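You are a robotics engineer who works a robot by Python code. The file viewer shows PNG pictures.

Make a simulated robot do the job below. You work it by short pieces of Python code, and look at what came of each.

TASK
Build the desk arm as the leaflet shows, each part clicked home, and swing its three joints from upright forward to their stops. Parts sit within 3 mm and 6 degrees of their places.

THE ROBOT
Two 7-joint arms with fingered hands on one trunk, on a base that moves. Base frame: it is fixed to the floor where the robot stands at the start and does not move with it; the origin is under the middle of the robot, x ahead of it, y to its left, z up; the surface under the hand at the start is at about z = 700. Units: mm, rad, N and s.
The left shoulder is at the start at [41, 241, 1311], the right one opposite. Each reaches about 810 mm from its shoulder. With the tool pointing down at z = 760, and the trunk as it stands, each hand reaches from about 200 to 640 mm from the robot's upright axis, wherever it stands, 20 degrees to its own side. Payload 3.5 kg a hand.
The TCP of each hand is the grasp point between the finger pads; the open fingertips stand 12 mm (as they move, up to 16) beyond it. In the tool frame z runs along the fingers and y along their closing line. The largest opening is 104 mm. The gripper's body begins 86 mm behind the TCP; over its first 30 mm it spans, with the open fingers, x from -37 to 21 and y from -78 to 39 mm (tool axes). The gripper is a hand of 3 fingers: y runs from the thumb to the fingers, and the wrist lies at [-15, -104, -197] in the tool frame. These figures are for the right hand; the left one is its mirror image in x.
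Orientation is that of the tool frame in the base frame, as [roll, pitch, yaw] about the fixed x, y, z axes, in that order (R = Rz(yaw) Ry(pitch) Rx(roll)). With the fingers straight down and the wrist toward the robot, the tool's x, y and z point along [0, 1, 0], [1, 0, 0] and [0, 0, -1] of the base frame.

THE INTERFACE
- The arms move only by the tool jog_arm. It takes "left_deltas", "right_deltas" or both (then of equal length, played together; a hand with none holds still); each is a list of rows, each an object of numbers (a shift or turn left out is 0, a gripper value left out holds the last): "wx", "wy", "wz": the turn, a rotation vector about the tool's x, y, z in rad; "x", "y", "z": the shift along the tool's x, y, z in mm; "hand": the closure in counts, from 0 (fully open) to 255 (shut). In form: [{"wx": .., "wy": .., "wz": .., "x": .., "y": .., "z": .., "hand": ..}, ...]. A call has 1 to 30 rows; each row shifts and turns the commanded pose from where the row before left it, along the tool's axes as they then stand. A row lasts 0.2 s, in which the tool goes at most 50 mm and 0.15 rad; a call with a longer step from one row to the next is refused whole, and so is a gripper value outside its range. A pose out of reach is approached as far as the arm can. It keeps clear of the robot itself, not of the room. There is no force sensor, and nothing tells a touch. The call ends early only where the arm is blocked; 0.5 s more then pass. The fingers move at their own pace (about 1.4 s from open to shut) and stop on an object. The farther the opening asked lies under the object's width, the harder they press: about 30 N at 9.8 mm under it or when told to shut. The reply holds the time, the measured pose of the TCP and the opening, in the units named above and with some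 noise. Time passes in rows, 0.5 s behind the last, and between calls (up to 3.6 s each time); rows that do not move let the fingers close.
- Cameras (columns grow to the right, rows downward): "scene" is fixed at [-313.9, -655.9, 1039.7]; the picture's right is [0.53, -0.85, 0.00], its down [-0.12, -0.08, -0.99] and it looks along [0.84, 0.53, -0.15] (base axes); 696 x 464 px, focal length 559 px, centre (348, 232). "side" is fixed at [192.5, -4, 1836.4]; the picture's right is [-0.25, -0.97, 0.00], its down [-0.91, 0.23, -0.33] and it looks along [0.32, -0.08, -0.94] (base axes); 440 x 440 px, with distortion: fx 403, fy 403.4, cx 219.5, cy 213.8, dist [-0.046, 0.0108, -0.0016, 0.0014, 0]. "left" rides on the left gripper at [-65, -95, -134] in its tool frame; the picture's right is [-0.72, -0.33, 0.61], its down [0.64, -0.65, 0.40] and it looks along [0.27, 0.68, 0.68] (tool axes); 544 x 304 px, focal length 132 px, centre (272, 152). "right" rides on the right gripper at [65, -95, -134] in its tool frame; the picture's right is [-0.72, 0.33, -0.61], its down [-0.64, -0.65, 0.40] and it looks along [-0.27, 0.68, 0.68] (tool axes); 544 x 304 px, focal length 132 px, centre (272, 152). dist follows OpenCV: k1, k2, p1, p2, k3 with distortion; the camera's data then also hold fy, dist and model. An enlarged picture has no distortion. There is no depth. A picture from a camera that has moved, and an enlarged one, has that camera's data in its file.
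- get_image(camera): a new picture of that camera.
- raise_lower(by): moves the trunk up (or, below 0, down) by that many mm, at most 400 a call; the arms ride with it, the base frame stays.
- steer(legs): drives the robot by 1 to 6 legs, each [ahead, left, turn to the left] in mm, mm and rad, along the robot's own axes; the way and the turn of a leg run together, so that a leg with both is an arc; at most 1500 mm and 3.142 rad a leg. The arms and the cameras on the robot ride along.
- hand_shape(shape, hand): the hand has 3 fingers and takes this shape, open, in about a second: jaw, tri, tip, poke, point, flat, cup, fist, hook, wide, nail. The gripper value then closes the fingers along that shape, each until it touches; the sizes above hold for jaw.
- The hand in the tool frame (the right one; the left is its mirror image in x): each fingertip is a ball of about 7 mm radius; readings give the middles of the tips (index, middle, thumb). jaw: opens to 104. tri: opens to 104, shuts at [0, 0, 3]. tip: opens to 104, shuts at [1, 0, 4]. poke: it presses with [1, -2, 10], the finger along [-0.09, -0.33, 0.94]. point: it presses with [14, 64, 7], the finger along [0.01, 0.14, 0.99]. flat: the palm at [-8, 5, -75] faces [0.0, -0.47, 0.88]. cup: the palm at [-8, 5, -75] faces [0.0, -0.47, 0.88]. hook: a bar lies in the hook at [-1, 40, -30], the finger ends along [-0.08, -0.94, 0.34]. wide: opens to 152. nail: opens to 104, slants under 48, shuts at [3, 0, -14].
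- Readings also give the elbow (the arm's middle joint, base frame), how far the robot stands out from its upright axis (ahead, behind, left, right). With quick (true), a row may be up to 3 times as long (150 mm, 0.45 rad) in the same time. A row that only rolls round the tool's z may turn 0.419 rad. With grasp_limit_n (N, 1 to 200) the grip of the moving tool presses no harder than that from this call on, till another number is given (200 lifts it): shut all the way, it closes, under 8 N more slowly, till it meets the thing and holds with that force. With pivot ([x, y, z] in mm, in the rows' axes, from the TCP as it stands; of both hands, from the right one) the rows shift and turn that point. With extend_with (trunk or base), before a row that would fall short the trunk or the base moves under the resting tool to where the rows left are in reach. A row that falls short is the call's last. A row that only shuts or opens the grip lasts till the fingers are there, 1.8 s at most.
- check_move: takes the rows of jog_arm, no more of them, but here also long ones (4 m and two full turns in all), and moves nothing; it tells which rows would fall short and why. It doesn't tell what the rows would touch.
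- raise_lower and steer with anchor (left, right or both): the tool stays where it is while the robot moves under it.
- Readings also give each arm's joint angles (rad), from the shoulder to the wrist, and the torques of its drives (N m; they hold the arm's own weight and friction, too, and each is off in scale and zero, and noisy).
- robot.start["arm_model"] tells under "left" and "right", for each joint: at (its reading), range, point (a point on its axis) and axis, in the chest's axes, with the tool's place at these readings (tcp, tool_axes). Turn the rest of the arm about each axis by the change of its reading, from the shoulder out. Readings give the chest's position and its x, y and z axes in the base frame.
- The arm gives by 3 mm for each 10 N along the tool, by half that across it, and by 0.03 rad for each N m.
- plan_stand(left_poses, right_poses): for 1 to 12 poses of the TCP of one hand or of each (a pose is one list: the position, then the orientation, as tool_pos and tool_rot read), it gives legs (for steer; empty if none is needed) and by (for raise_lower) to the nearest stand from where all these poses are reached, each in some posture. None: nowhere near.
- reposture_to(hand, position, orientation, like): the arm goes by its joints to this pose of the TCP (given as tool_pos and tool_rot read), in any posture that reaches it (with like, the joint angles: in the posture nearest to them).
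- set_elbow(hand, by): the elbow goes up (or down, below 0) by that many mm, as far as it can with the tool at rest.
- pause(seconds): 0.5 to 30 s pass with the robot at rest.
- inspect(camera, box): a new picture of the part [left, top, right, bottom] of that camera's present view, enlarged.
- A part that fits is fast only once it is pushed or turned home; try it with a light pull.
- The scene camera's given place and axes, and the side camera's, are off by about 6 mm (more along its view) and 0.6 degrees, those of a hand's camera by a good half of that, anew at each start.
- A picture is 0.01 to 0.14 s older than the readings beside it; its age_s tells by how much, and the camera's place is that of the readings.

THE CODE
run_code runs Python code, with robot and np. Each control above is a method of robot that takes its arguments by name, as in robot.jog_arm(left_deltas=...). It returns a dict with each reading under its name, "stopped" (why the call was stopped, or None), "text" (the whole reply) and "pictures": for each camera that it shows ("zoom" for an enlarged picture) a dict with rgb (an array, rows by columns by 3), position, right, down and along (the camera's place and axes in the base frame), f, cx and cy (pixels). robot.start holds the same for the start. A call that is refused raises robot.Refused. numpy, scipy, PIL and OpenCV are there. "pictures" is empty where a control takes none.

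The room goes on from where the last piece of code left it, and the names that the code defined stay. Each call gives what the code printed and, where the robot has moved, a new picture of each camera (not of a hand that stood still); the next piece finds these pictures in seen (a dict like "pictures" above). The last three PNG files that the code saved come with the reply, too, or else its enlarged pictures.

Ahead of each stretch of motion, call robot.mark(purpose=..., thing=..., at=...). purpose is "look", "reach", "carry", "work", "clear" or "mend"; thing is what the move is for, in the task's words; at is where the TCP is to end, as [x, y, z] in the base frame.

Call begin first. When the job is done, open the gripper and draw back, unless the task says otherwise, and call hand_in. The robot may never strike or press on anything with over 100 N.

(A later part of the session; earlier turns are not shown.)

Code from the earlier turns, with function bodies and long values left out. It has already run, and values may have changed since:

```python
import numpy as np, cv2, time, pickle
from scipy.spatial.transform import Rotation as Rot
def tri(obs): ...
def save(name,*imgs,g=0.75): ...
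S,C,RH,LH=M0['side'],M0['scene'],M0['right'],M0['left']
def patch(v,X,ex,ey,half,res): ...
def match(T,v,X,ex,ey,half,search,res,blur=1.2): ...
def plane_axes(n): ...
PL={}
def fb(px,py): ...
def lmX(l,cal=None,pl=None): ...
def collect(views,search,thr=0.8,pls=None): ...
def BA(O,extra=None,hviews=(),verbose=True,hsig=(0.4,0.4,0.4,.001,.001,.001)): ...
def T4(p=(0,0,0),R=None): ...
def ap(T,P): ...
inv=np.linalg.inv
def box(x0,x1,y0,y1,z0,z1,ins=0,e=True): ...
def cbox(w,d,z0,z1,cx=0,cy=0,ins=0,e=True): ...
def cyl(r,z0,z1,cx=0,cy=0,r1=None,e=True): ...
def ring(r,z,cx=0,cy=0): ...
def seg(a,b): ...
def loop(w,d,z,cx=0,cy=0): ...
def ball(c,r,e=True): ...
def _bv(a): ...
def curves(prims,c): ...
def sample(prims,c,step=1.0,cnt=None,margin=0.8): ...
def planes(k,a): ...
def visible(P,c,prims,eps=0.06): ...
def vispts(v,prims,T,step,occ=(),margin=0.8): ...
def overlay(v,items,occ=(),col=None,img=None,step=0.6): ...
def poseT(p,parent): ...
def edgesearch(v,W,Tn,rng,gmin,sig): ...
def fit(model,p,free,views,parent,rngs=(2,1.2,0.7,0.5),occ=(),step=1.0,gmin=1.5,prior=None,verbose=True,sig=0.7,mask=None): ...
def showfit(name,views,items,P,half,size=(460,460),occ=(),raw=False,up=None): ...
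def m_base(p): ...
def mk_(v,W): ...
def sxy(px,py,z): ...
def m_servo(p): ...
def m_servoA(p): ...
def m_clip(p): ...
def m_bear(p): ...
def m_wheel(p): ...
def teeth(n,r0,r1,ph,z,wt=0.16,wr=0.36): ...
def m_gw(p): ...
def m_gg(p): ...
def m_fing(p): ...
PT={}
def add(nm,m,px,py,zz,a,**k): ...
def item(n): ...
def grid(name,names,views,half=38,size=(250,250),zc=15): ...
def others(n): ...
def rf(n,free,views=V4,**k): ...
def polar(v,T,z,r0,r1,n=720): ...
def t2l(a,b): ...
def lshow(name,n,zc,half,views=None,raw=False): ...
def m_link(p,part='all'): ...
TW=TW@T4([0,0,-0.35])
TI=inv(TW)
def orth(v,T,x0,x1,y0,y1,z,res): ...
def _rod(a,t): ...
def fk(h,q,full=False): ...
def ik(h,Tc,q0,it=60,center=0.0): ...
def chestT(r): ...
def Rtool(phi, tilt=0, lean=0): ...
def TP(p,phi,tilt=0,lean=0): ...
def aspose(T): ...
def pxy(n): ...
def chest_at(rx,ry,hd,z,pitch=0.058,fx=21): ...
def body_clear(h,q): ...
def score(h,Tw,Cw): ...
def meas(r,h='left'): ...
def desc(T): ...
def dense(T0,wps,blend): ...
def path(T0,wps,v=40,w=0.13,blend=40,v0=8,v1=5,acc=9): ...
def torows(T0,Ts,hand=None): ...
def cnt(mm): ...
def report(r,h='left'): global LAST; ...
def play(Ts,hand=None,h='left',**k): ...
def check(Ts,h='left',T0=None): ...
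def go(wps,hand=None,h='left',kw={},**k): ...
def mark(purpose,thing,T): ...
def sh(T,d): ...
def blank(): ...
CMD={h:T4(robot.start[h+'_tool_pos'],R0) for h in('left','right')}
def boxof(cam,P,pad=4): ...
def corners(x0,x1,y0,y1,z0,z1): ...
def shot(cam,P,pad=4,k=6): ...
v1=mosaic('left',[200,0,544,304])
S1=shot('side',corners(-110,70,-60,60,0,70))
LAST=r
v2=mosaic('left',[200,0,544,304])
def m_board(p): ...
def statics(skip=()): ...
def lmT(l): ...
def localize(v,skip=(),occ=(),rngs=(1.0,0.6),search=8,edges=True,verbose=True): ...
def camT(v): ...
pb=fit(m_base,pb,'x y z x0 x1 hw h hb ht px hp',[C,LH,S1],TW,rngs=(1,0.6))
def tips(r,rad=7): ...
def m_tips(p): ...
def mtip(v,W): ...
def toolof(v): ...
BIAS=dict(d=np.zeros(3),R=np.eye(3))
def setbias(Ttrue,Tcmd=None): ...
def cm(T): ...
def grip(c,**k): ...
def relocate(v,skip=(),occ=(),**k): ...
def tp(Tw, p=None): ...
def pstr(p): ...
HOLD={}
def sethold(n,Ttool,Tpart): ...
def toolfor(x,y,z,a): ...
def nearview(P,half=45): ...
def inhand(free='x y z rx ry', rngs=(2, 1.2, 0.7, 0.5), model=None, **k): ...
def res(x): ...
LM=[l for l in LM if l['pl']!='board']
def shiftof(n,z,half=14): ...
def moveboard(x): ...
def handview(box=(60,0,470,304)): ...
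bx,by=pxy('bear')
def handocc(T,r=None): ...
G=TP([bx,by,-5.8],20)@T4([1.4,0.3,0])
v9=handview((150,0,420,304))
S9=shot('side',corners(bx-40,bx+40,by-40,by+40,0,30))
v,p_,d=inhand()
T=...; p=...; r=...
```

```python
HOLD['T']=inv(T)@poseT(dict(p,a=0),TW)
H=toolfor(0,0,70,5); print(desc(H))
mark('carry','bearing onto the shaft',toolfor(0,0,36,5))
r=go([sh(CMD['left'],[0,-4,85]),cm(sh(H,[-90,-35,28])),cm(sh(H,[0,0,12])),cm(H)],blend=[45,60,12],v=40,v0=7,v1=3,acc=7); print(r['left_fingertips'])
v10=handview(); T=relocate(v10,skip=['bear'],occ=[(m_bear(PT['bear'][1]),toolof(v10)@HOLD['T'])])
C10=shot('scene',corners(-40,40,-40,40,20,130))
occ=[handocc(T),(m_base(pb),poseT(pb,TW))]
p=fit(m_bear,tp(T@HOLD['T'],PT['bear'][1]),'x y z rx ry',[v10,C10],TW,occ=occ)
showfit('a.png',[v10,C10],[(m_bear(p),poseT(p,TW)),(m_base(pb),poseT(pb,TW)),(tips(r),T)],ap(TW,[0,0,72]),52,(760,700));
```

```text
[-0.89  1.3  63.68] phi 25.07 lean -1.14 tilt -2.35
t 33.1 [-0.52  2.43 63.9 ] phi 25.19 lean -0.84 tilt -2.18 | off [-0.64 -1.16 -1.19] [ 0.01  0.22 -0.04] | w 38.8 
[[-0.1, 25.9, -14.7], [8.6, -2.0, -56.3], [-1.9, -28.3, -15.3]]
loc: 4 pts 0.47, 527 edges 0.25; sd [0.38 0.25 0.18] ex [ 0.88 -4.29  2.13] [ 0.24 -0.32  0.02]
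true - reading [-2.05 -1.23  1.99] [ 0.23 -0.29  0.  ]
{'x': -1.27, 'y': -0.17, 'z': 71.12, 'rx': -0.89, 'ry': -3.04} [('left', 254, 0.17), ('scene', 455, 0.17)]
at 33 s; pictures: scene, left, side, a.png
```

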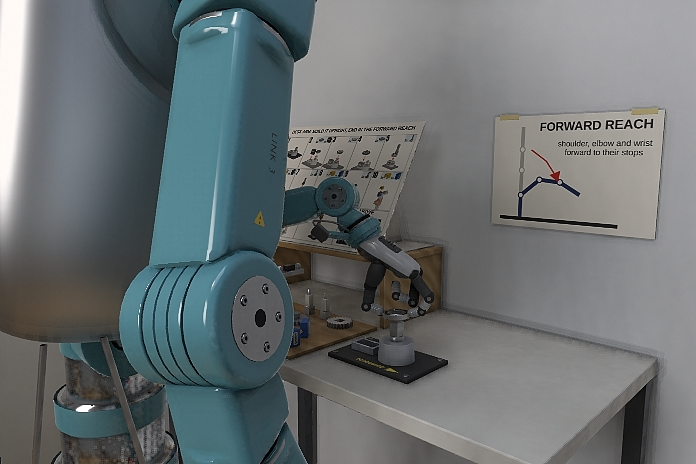

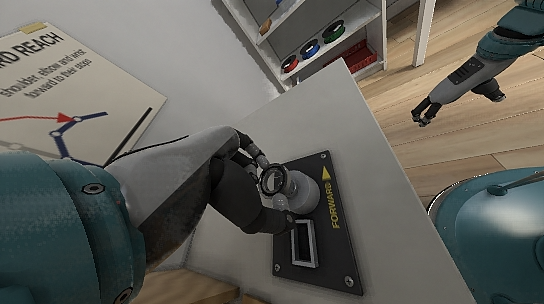

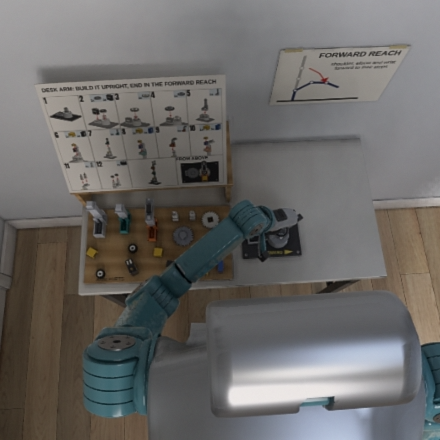

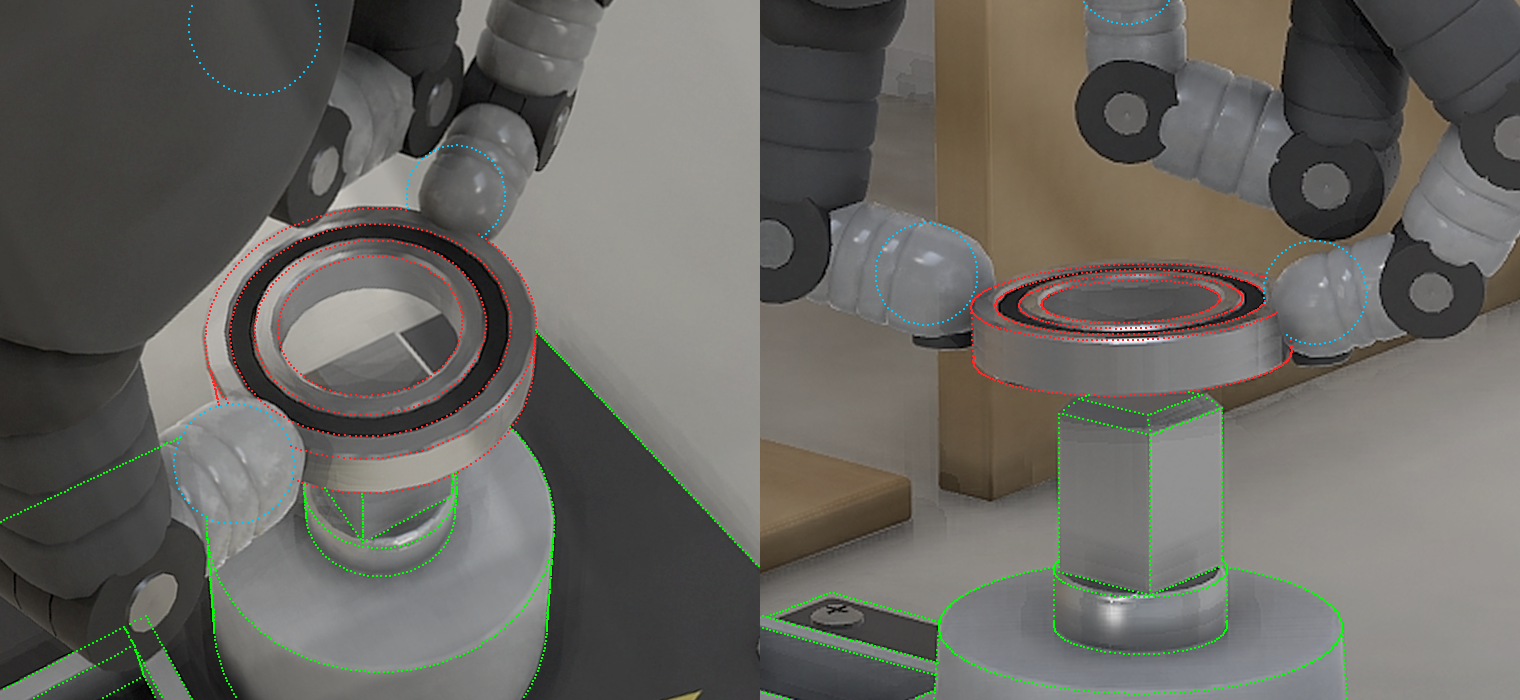

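```python
src=open('lib7.py').read().replace("            if l['pl']=='post': continue\n","").replace("np.array([3,3,3,.004,.004,.004])","np.array([3,3,3,.0012,.0012,.0012])"); exec(src); open('lib7.py','w').write(src)
lib = r'''
def placed(skip=()): return [item(n) for n in PT if PT[n][1].get('placed') and n not in skip]+[(m_base(pb),poseT(pb,TW))]
VV={}
def measure(free='x y z rx ry a',half=None,ctr=None,rngs=(2,1.2,0.7,0.5),show='a.png',hbox=(60,0,470,304),model=None,size=(720,620),p0=None,side=False,zc=10):
    n=HOLD['n']; m=model or PT[n][0]; v=handview(hbox); Tp=toolof(v)@HOLD['T']
    T=relocate(v,skip=[n],occ=[(m(PT[n][1]),Tp)]); Tp=T@HOLD['T']; c=ap(TI,ap(Tp,[0,0,zc])) if ctr is None else np.array(ctr,float); half=half or 45
    h=half+5; Cv=shot('scene',corners(c[0]-h*.7,c[0]+h*.7,c[1]-h*.7,c[1]+h*.7,c[2]-h,c[2]+h),1); vs=[v,Cv]
    if side: vs.append(shot('side',corners(c[0]-h,c[0]+h,c[1]-h,c[1]+h,c[2]-h,c[2]+h),1))
    occ=[handocc(T)]+placed([n]); q0=tp(Tp,PT[n][1]); q0.update(p0 or {})
    p=fit(m,q0,free,vs,TW,occ=occ,rngs=rngs); VV.update(v=v,C=Cv,T=T,p=p,vs=vs,c=c,half=half,m=m)
    if show: showfit(show,vs,[(m(p),poseT(p,TW))],ap(TW,c),half,size,occ=occ)
    return p
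def accept(p=None):
    p=p or VV['p']; old=HOLD['T'].copy(); HOLD['T']=inv(VV['T'])@poseT(p,TW); d=inv(old)@HOLD['T']
    print('moved in hand',d[:3,3],np.degrees(Rot.from_matrix(d[:3,:3]).as_rotvec())); setbias(VV['T']); RD[0]=(VV['T'],meas(LAST))
RD=[None]
def truenow():
    # true tool pose now, from the change of the reading since the last picture
    T0,M0_=RD[0]; M=meas(LAST); return T4(T0[:3,3]+M[:3,3]-M0_[:3,3],M[:3,:3]@M0_[:3,:3].T@T0[:3,:3])
def partnow(): 
    p=tp(truenow()@HOLD['T']); print('   part ~',pstr(p)); return p
def slow(wps,v=4,**k): return go([cm(T) for T in wps],v=v,w=0.05,v0=2.5,v1=1.5,acc=2,blend=k.pop('blend',2),**k)
'''
open('lib10.py','w').write(lib); exec(lib)
VV.update(T=T,p=p); accept(); a0=p['a']
slow([toolfor(0,0,69,a0),toolfor(0,0,66,a0)]); partnow()
p=measure('x y z rx ry',zc=0)
```

```text
moved in hand [ 0.39 -0.08 -1.08] [-1.41 -2.99  0.01]
true [-2.57  1.2  65.89] phi 25.19 lean -1.19 tilt -2.10 bias [-2.69 -2.39  0.8 ] [ 0.23 -0.07 -0.04]
t 33.9 [ 0.28  4.11 58.1 ] phi 25.21 lean 1.29 tilt -0.29 | off [-0.83  0.27 -1.96] [-0.07 -0.09 -0.02] | w 38.0 
   part ~ x -0.22 y 1.44 z 65.23 rx -0.08 ry -0.31 a 5.14
loc: 6 pts 0.52, 538 edges 0.22; sd [0.13 0.16 0.09] ex [ 0.97 -5.12  1.56] [ 0.06  0.11 -0.1 ]
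true - reading [-0.52 -2.2   2.31] [-0.04  0.   -0.09]
{'x': 1.17, 'y': 0.43, 'z': 65.0, 'rx': -0.42, 'ry': 0.91} [('left', 254, 0.13), ('scene', 457, 0.16)]
at 34 s; pictures: scene, left, side, a.png
```

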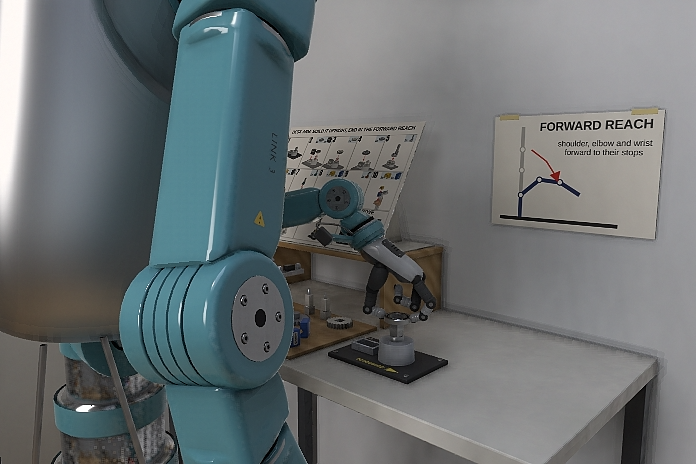

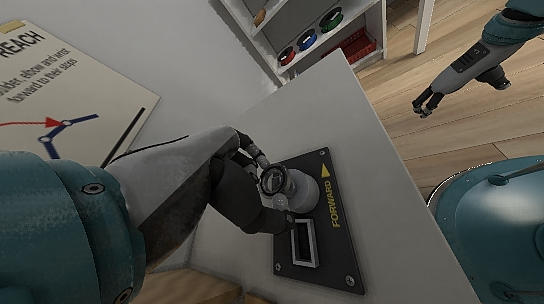

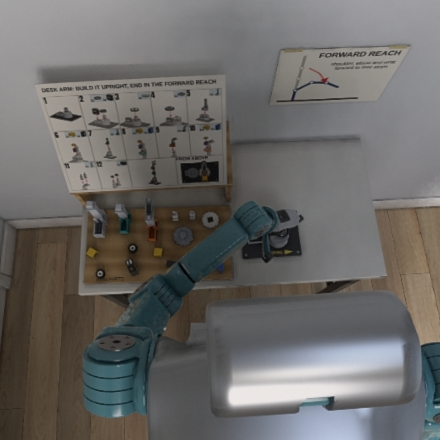

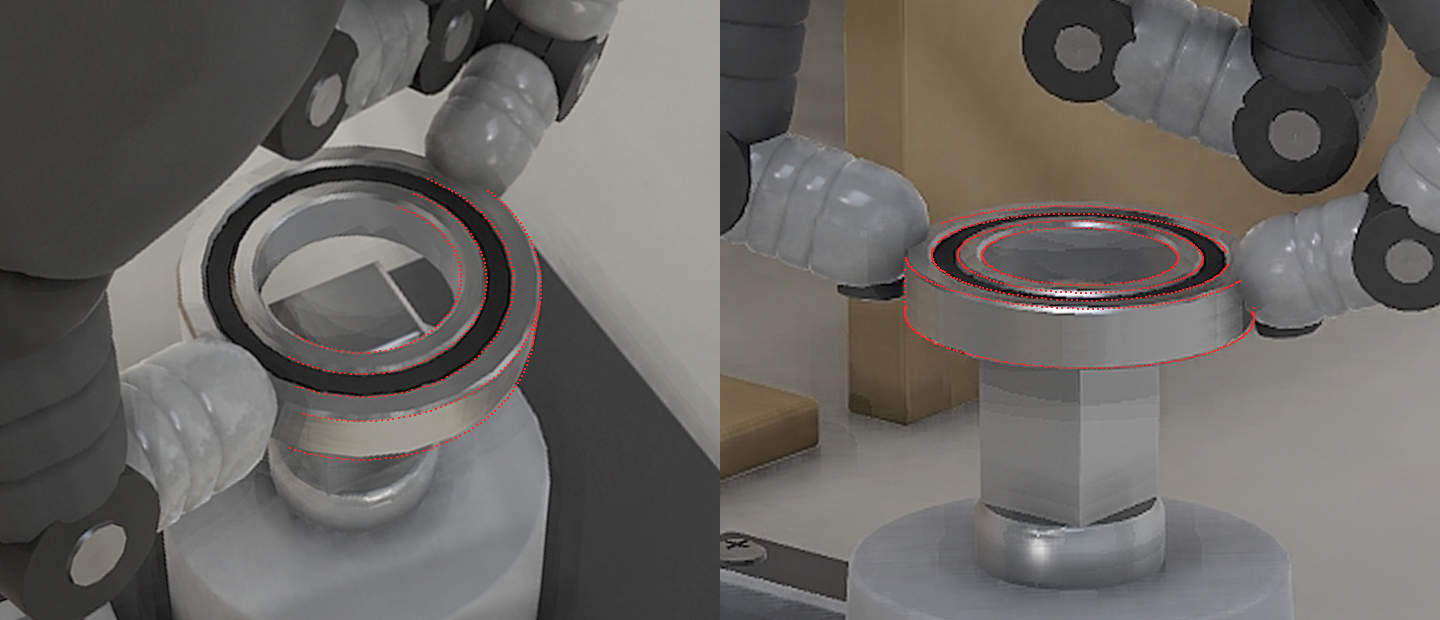

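```python
accept(); a0=p['a']
slow([toolfor(0,0,63.5,a0),toolfor(0,0,42,a0)],v=5); partnow()
p=measure('x y z rx ry',zc=5); print(LAST['left_fingertips'])
```

```text
moved in hand [-0.16 -0.04 -0.55] [0.01 0.93 0.  ]
true [-0.24  1.91 60.41] phi 25.12 lean 1.31 tilt -0.32 bias [-1.36 -1.93  0.35] [-0.11 -0.09 -0.11]
t 35.4 [-0.25  1.57 36.1 ] phi 25.10 lean 0.32 tilt -0.34 | off [-0.27 -1.87 -0.95] [-0.13 -0.09 -0.13] | w 38.0 
   part ~ x 0.56 y -2.14 z 43.02 rx -0.06 ry 0.00 a 4.95
loc: 6 pts 0.20, 457 edges 0.34; sd [0.14 0.14 0.11] ex [ 0.46 -3.57  2.21] [-0.01  0.    0.01]
true - reading [-1.28 -0.33  1.6 ] [-0.11 -0.04 -0.02]
{'x': -0.45, 'y': 0.31, 'z': 42.61, 'rx': 0.76, 'ry': 0.31} [('left', 236, 0.13), ('scene', 362, 0.14)]
[[-1.1, 26.7, -14.1], [8.6, -2.0, -56.3], [0.2, -27.2, -15.6]]
at 35 s; pictures: scene, left, side, a.png
```

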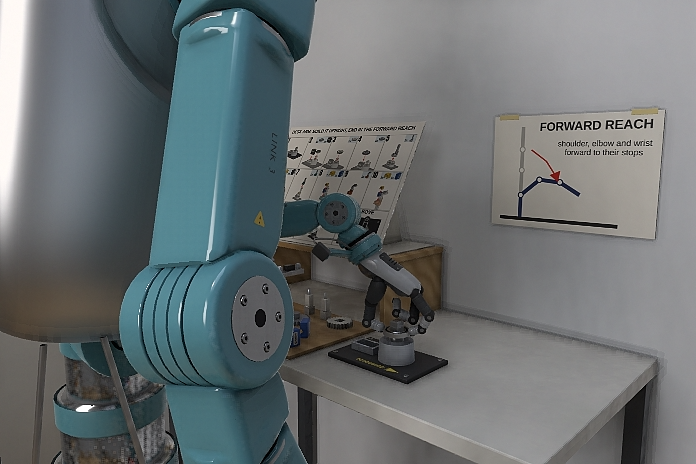

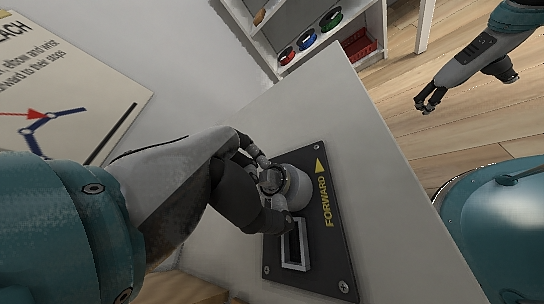

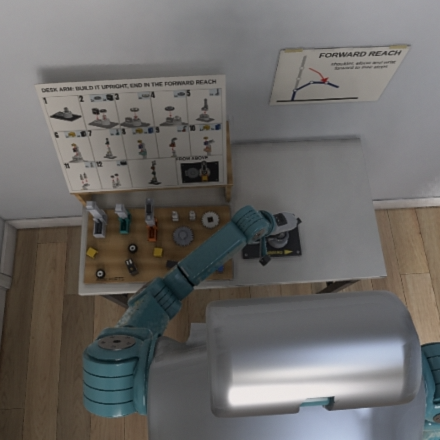

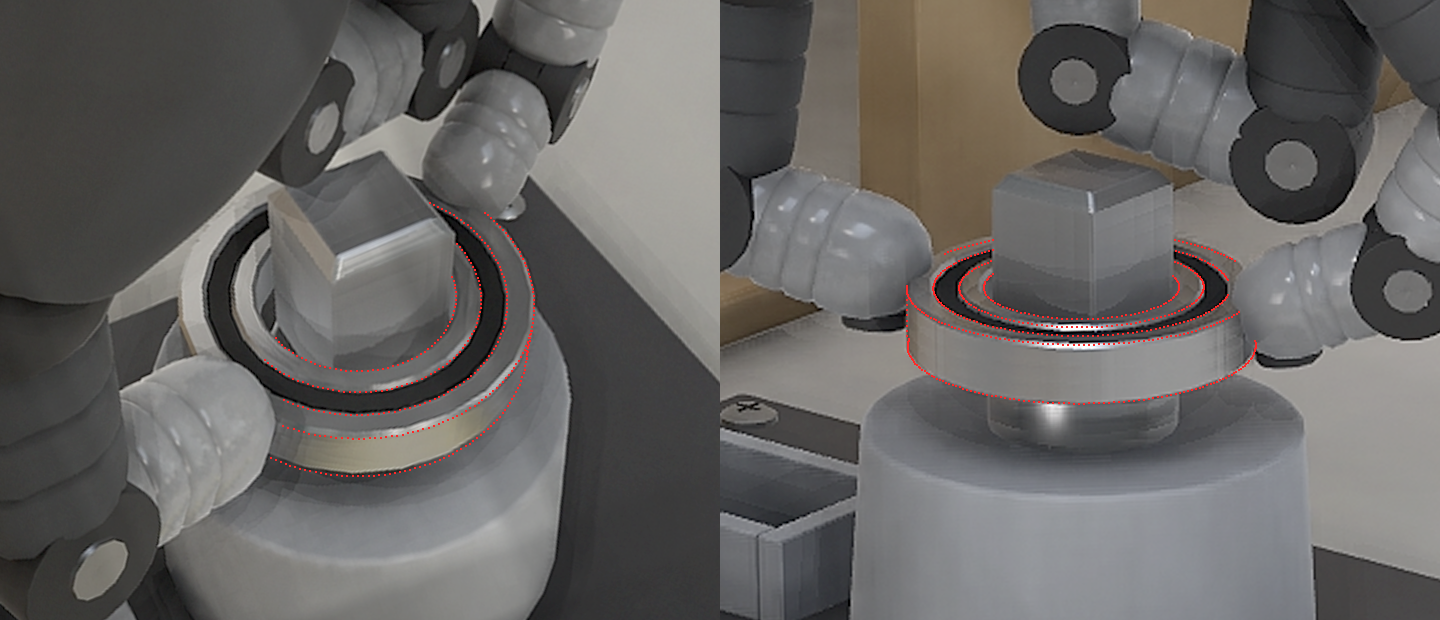

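```python
accept(); a0=p['a']; tq0=np.array(LAST['left_joint torques'])
def fkT(r=None):
    r=r or LAST; return chestT(r)@fk('left',r['left_joint angles'])
def force(r0,r1=None):
    # change of the force that the hand puts on the world, table frame, from the drives' torques
    r1=r1 or LAST; T,P,X=fk('left',r1['left_joint angles'],True); Jv=np.cross(X,T[:3,3]-P)/1000
    dt=np.array(r1['left_joint torques'])-np.array(r0['left_joint torques']); F=np.linalg.lstsq(Jv,dt,rcond=None)[0]
    return TW[:3,:3].T@chestT(r1)[:3,:3]@F
print('fk-true',TW[:3,:3].T@(fkT()[:3,3]-VV['T'][:3,3]))
r0=LAST
slow([toolfor(0,0,41,a0),toolfor(0,0,36.5,a0)],v=2.5,blend=1); print('F',force(r0))
p=measure('x y z rx ry',zc=5); print(LAST['left_fingertips'])
print('fk-true',TW[:3,:3].T@(fkT()[:3,3]-VV['T'][:3,3]))
```

```text
moved in hand [-0.2   0.59  0.3 ] [0.92 0.28 0.  ]
true [-1.54  1.24 37.7 ] phi 25.08 lean 0.33 tilt -0.46 bias [-1.55 -2.2   0.65] [-0.24 -0.13 -0.15]
fk-true [-0.62  0.97 -2.45]
t 36.3 [ 0.62  2.85 32.5 ] phi 25.04 lean 0.49 tilt -1.09 | off [ 0.13 -0.21  1.58] [-0.12  0.06 -0.19] | w 38.0 
F [ 0.02 -0.51 -4.11]
loc: 5 pts 0.68, 476 edges 0.37; sd [0.31 0.18 0.12] ex [ 3.56 -3.17  1.68] [ 0.34 -0.64  0.13]
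true - reading [-1.5  -1.59  1.15] [ 0.66 -0.29  0.13]
{'x': 0.3, 'y': 0.3, 'z': 38.5, 'rx': -1.66, 'ry': -0.6} [('left', 238, 0.22), ('scene', 356, 0.15)]
[[-0.1, 26.0, -14.1], [9.1, -2.3, -58.1], [0.2, -27.2, -15.6]]
fk-true [ 0.    1.56 -2.13]
at 36 s; pictures: scene, left, side, a.png
```

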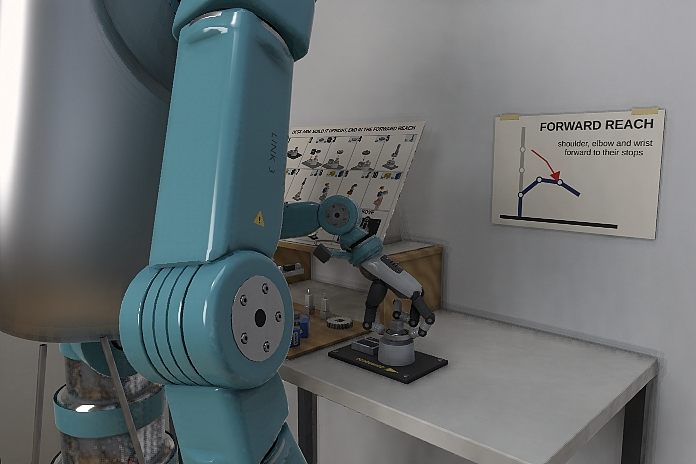

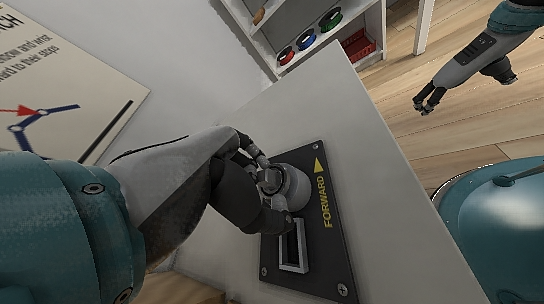

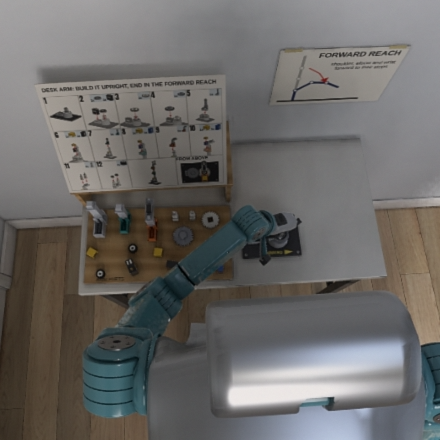

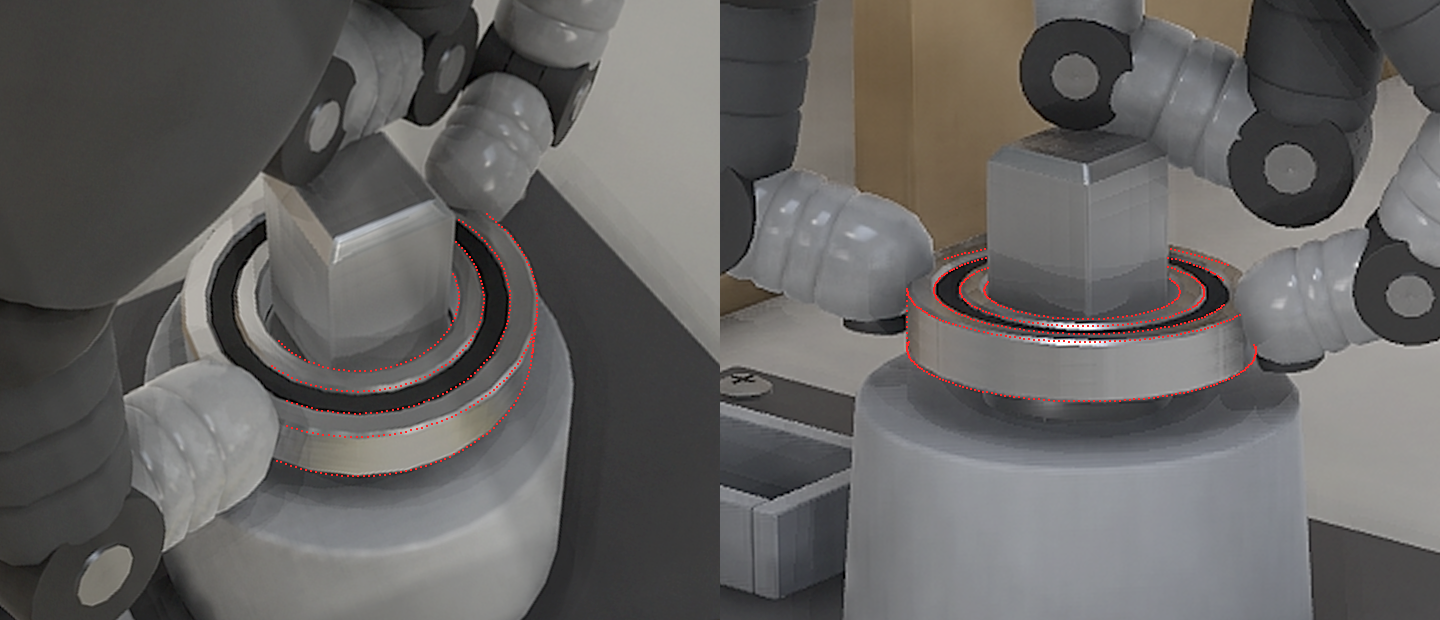

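```python
c=CMD['left']; mark('clear','bearing',sh(c,[0,0,52]))
r=play([sh(c,[0,0,z]) for z in(0.02,0.5,3,9,19,32,44,52)],hand={0:cnt(52)})
r=robot.hand_shape(shape='jaw',hand='left'); report(r)
# better landmarks around the base plate
src=open('lib7.py').read().replace("return np.concatenate(R+[(x-ex0)/np.array([3,3,3,.0012,.0012,.0012])])","return np.concatenate(R+[np.tile((x-ex0)/np.array([3,3,3,.001,.001,.001])/10,100)])")
src=src.replace("+[(m_base(pb),poseT(pb,TW)),(m_board(pbd),poseT(pbd,TW))]","+[(m_base(pb),poseT(pb,TW)),(m_board(pbd),poseT(pbd,TW)),(m_table(ptb),poseT(ptb,TW))]").replace("i>=len(its)-2","i>=len(its)-3").replace("W,Tn,_,ok,_=vispts(v,pr,T,2.5,near+list(occ))","W,Tn,_,ok,_=vispts(v,pr,T,(2.5 if i<len(its)-1 else 5),near+list(occ))")
src+='''
def m_table(p): return [seg((p['x1'],p['y0'],-8),(p['x1'],300,-8))]
'''
exec(src); open('lib7.py','w').write(src)
ptb=fit(m_table,dict(x=0,y=0,z=0,x1=302.8,y0=-126),'x1',[S,C,v1,v2],TW,step=5)
LM=[l for l in LM if l['pl']!='plate']
def addlm(x,y,z,half,name):
    X=ap(TW,[x,y,z]); ex,ey=TW[:3,0],TW[:3,1]; obs=[(S1,S1.proj(X))]; Tm_=patch(S1,X,ex,ey,half,0.3)
    for v in(v1,v2,C):
        m=match(Tm_,v,X,ex,ey,half,3,0.3)
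        if m and m[1]>0.8: obs.append((v,m[0]))
    if len(obs)<2: print(name,'none'); return
    X2,e=tri(obs); print(name,ap(TI,X2),e); PL[name]=[X2,np.array([0,0,1.])]; LM.append(dict(pl=name,ref=S1,uv=S1.proj(X),half=half,res=0.3))
for i,x in enumerate((-32,-20,-8,4,14,28)): addlm(x,-41,0.6,7.5,'fw%d'%i)
for i,(x,y) in enumerate(((-95,-45),(-95,45),(55,-45),(55,45))): addlm(x,y,1.8,5.5,'sc%d'%i)
v11=handview(); T=relocate(v11,skip=['bear']); C11=shot('scene',corners(-35,35,-35,35,20,90))
p=fit(m_bear,dict(PT['bear'][1],x=0,y=0,z=33,a=0),'x y z rx ry',[v11,C11],TW,occ=[handocc(T)]+placed(),rngs=(3,2,1,.6))
showfit('a.png',[v11,C11],[(m_bear(p),poseT(p,TW))],ap(TW,[0,0,45]),42,(720,560),occ=placed());
```

```text
t 39.1 [-0.36  3.18 82.  ] phi 25.03 lean 0.61 tilt -0.97 | off [-0.85  0.11 -0.92] [-0.06  0.21 -0.19] | w 51.2 
t 40.0 [-0.24  3.1  81.7 ] phi 25.03 lean 0.61 tilt -0.97 | off [-0.73  0.03 -1.22] [-0.06  0.21 -0.19] | w 93.7 
{'x1': 303.77} [('side', 72, 0.1), ('scene', 38, 0.16), ('left', 21, 0.46)]
fw0 [-31.98 -40.91   0.29] [0.03 0.01 0.06 0.05]
fw1 [-19.98 -40.91   0.3 ] [0.03 0.02 0.04 0.05]
fw2 [ -7.97 -40.92   0.3 ] [0.02 0.04 0.04 0.04]
fw3 [  4.04 -40.91   0.3 ] [0.02 0.02 0.04 0.04]
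fw4 [ 14.02 -40.91   0.32] [0.04 0.04 0.02]
fw5 [ 27.93 -40.93   0.3 ] [0.13 0.13 0.05]
sc0 [-94.95 -44.84   1.31] [0.05 0.04 0.08]
sc1 [-94.93  45.23   1.03] [0.01 0.03 0.02]
sc2 [ 55.23 -44.75   0.74] [0. 0.]
sc3 [55.28 45.41  0.6 ] [0.03 0.08 0.09]
loc: 16 pts 0.15, 701 edges 0.17; sd [0.08 0.09 0.05] ex [ 1.19 -4.21  2.8 ] [0.06 0.11 0.06]
true - reading [-0.52 -2.03  1.49] [-0.16 -0.03  0.02]
{'x': 0.21, 'y': -0.05, 'z': 32.65, 'rx': -0.22, 'ry': -0.98} [('left', 394, 0.12), ('scene', 408, 0.16)]
at 40 s; pictures: scene, left, side, a.png
```

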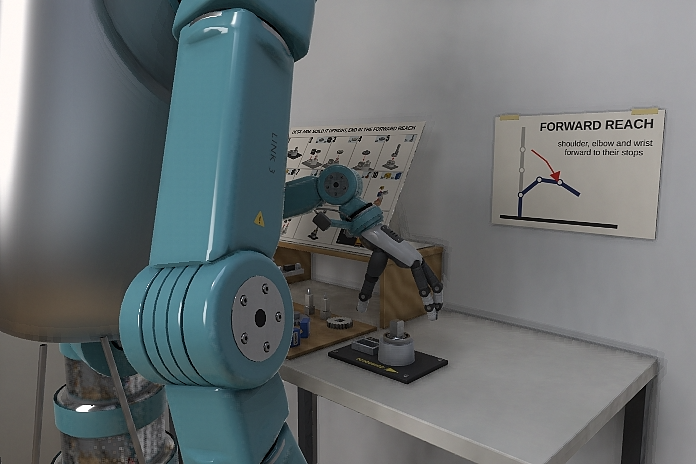

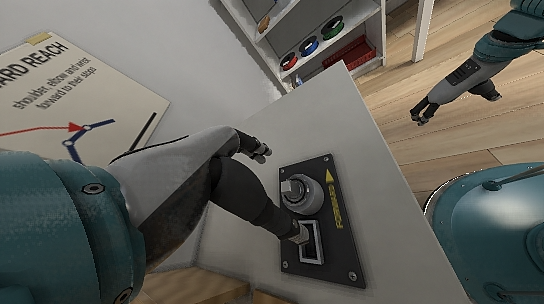

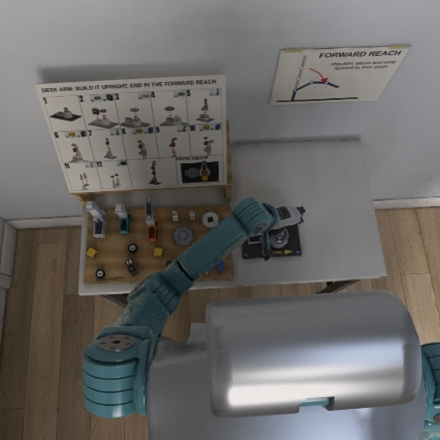

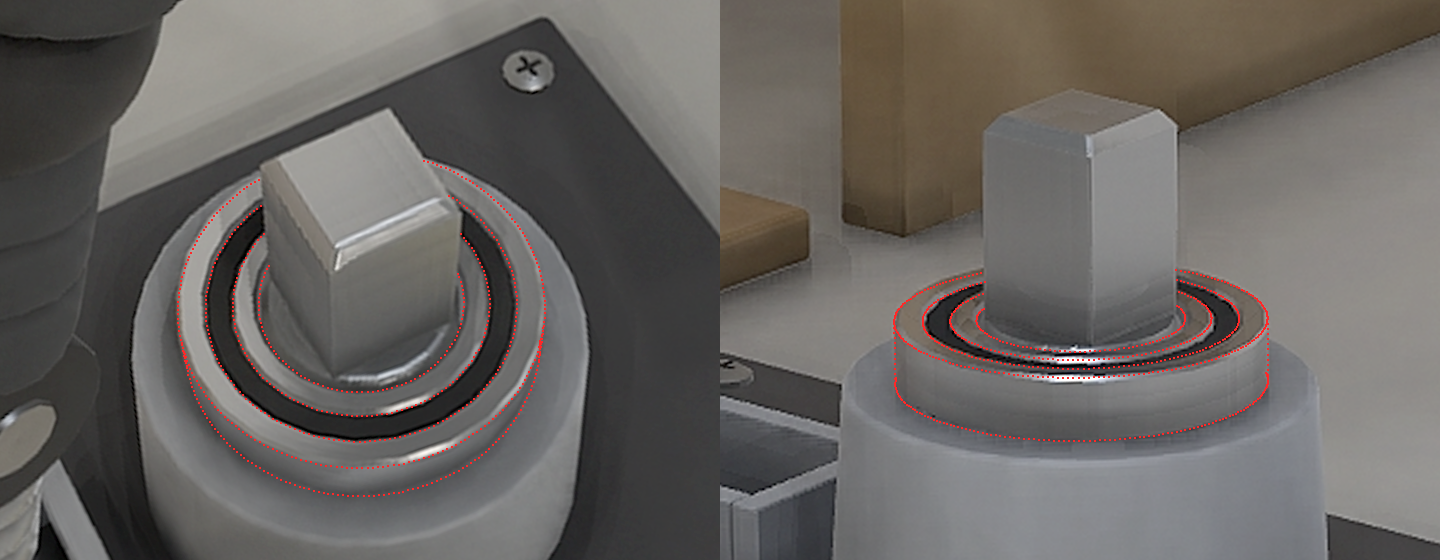

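```python
setbias(T); PT['bear'][1].update({k:p[k] for k in 'x y z rx ry'.split()},placed=True)
P0=TP([0,0,53.5],0)@T4([-1.5,0.3,0])
mark('work','press the bearing home',P0)
r=go([cm(sh(P0,[0,0,22])),cm(P0)],hand={0:cnt(22)},v=6,w=0.1,v0=4,v1=3,acc=3,blend=6,kw=dict(grasp_limit_n=30)); print(r['left_fingertips']); r0=LAST
def scenefit(n,free='x y z rx ry',half=30,zc=5,rngs=(1.5,1,.6),occ=None,p0=None,verbose=True):
    c=ap(TI,ap(item(n)[1],[0,0,zc])); Cv=shot('scene',corners(c[0]-half*.7,c[0]+half*.7,c[1]-half*.7,c[1]+half*.7,c[2]-half,c[2]+half),1)
    p=fit(PT[n][0],dict(PT[n][1],**(p0 or {})),free,[Cv],TW,occ=placed([n])+(occ or []),rngs=rngs,verbose=verbose); return p,Cv
p,Ca=scenefit('bear','z')
for dz in(-3,-4,-4):
    c=CMD['left']; r=play([sh(c,[0,0,dz/2]),sh(c,[0,0,dz])]); F=force(r0); print('F',F,r['left_fingertips'])
    p,Cb=scenefit('bear','z')
    if F[2]<-24: break
save('a.png',*[v.look(ap(TW,[0,0,50]),42,(720,560)).img for v in(Ca,Cb)])
```

```text
true [-0.76  1.07 83.19] phi 25.05 lean 0.65 tilt -1.13 bias [-1.25 -2.    0.27] [-0.22  0.19 -0.17]
t 42.4 [ 1.1  -0.21 52.7 ] phi 0.35 lean -0.26 tilt 0.11 | off [-0.45 -0.71 -0.53] [-0.1  -0.08  0.18] | w 22.8 
[[-6.3, 16.9, 3.9], [10.5, 17.6, 5.1], [0.5, -19.0, 3.2]]
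{'z': 32.6} [('scene', 373, 0.19)]
t 43.2 [ 3.71 -0.53 52.3 ] phi 0.35 lean -0.21 tilt 0.11 | off [ 2.16 -1.03  2.07] [-0.1  -0.02  0.18] | w 23.6 
F [ 0.1   0.21 -3.9 ] [[-5.5, 18.0, 3.6], [11.3, 17.7, 2.9], [0.2, -20.4, 2.2]]
{'z': 32.61} [('scene', 357, 0.17)]
t 44.1 [ 2.29  1.54 50.3 ] phi 0.41 lean 0.09 tilt 0.11 | off [0.75 1.04 4.07] [-0.11  0.28  0.24] | w 23.1 
F [  1.87   0.35 -11.45] [[-5.5, 18.0, 3.6], [11.3, 17.7, 2.9], [-0.7, -19.1, 3.1]]
{'z': 32.63} [('scene', 356, 0.23)]
t 45.0 [ 4.13  0.97 52.5 ] phi 0.41 lean 0.09 tilt 0.23 | off [ 2.58  0.47 10.27] [0.01 0.28 0.24] | w 24.1 
F [  3.25   2.39 -20.65] [[-5.5, 18.0, 3.6], [11.3, 17.7, 2.9], [0.0, -19.9, 2.3]]
{'z': 32.69} [('scene', 349, 0.2)]
at 45 s; pictures: scene, left, side, a.png
```

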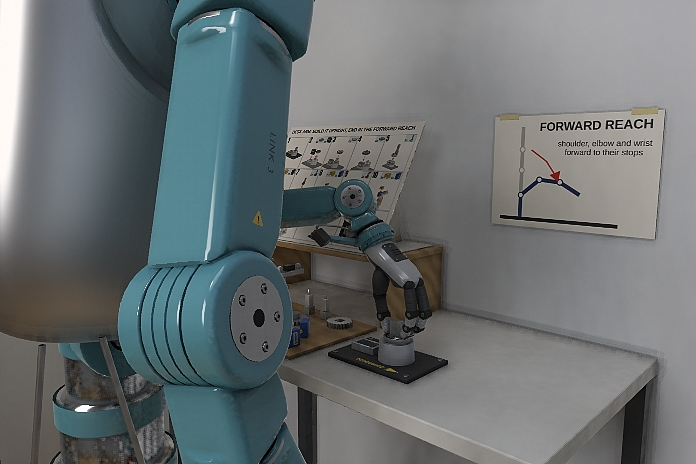

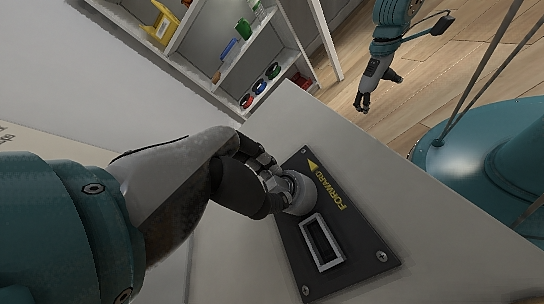

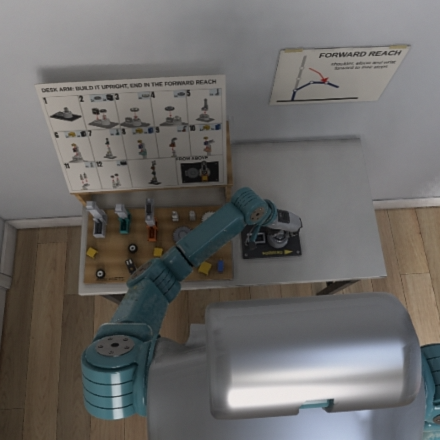

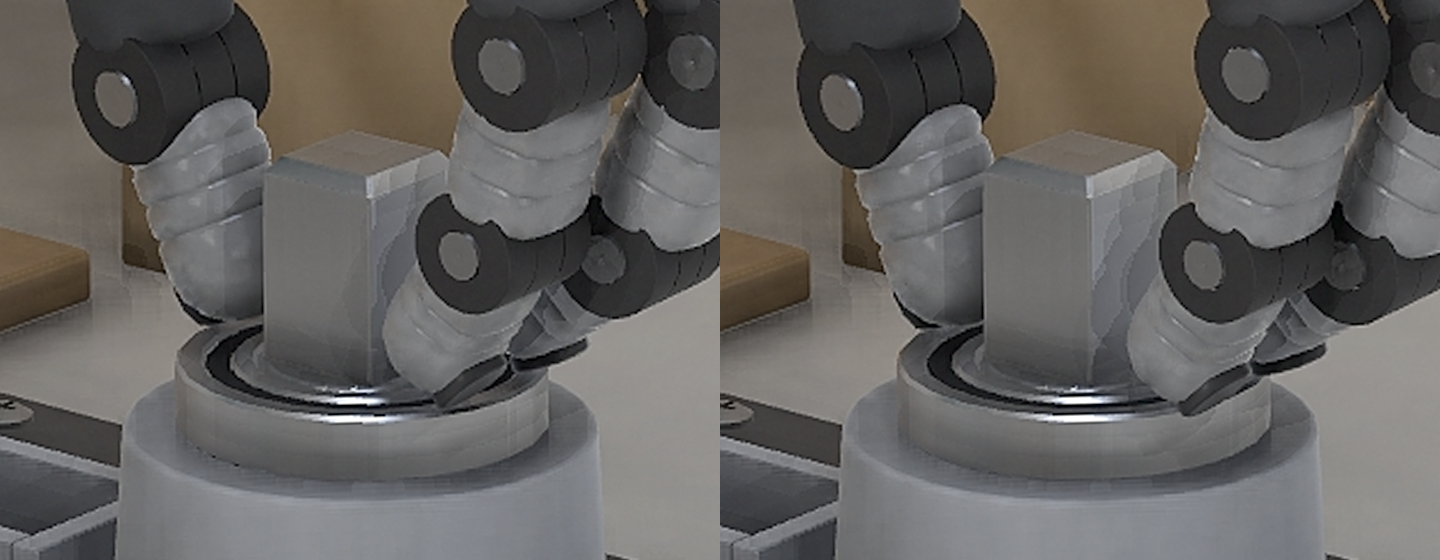

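```python
G=TP([0,0,44.0],0)@T4([-1.5,0.3,0])
mark('work','try the bearing with a light pull',G)
up=cm(sh(G,[0,0,11]))
r=play([sh(up,[0,0,-6]),sh(up,[0,0,-1]),up,sh(up,[0,0,0.05]),sh(up,[0,0,-1]),sh(up,[0,0,-5]),sh(up,[0,0,-9]),cm(G)],hand={2:cnt(51)}); r0=LAST
r=grip(255,grasp_limit_n=8); print(r['left_fingertips'],force(r0)); r0=LAST
p,Ca=scenefit('bear')
c=CMD['left']; r=play([sh(c,[0,0,1.5]),sh(c,[0,0,3.5])]); print('F',force(r0),r['left_fingertips'])
p,Cb=scenefit('bear',rngs=(3,2,1,.6))
save('a.png',*[v.look(ap(TW,[0,0,45]),45,(720,480)).img for v in(Ca,Cb)])
```

```text
t 47.6 [ 0.96 -0.54 42.  ] phi 0.41 lean -0.21 tilt 0.17 | off [-0.59 -1.04 -1.73] [-0.05 -0.02  0.24] | w 50.3 
t 48.9 [ 0.66 -0.6  41.8 ] phi 0.41 lean -0.21 tilt 0.06 | off [-0.88 -1.1  -1.93] [-0.16 -0.02  0.24] | w 39.7 
[[-6.1, 26.2, 3.9], [11.1, 28.4, 4.4], [0.3, -26.4, 3.0]] [-0.2   0.11  0.54]
{'x': 8.86, 'y': -10.11, 'z': 37.18, 'rx': -0.77, 'ry': -0.8} [('scene', 335, 0.16)]
t 49.8 [ 0.63 -0.4  45.8 ] phi 0.41 lean -0.09 tilt 0.17 | off [-0.92 -0.9  -1.43] [-0.05  0.1   0.24] | w 37.5 
F [ 0.01 -0.1   0.92] [[-6.1, 26.2, 3.9], [10.5, 26.1, 3.7], [0.3, -26.4, 3.0]]
{'x': 1.76, 'y': -2.39, 'z': 34.54, 'rx': -7.47, 'ry': 0.21} [('scene', 325, 0.18)]
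at 50 s; pictures: scene, left, side, a.png
```

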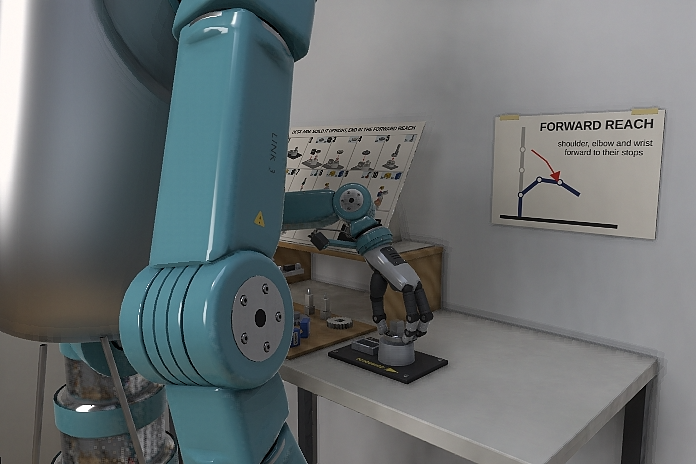

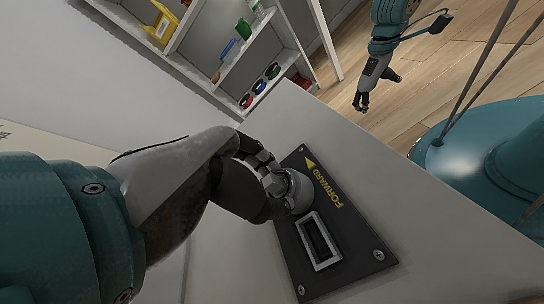

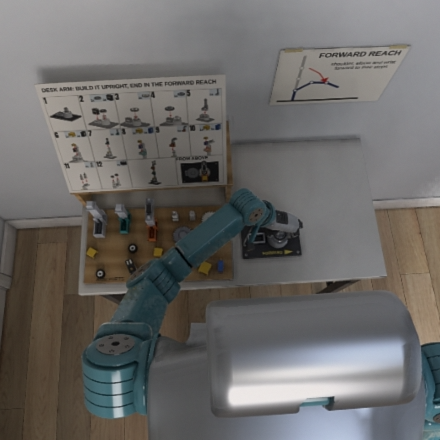

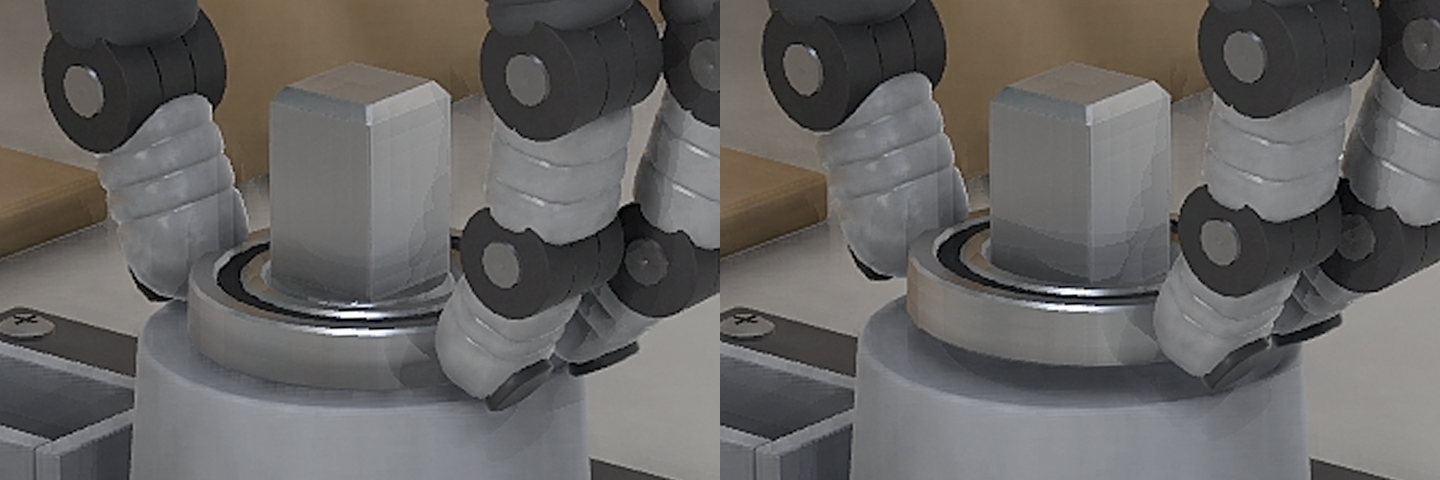

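```python
PT['bear'][1]['placed']=False
HOLD.update(n='bear'); Tt=T4(CMD['left'][:3,3]+BIAS['d'],CMD['left'][:3,:3]); HOLD['T']=inv(Tt)@poseT(dict(x=0,y=0,z=34.5,a=0),TW)
p=measure('x y z rx ry',zc=8,rngs=(2.5,1.5,1,.6),hbox=(150,0,470,304))
print('tips',ap(inv(poseT(p,TW))@VV['T'],LAST['left_fingertips']))
w1,w2=[v.look(ap(TW,[0,0,38]),30,(720,400)).img for v in(C11,Ca)]
save('b.png',w1,w2)
```

```text
loc: 8 pts 0.85, 555 edges 0.32; sd [0.16 0.13 0.08] ex [ 2.01 -4.12  3.3 ] [-0.   -0.19  0.04]
true - reading [-0.37 -0.8   0.9 ] [ 0.14 -0.14  0.04]
{'x': 0.3, 'y': -0.42, 'z': 34.86, 'rx': -4.28, 'ry': 0.64} [('left', 220, 0.21), ('scene', 236, 0.16)]
tips [[ 26.09  -7.38   7.79]
 [ 25.93   9.15   9.31]
 [-26.53  -1.18   8.37]]
at 50 s; pictures: a.png, b.png
```

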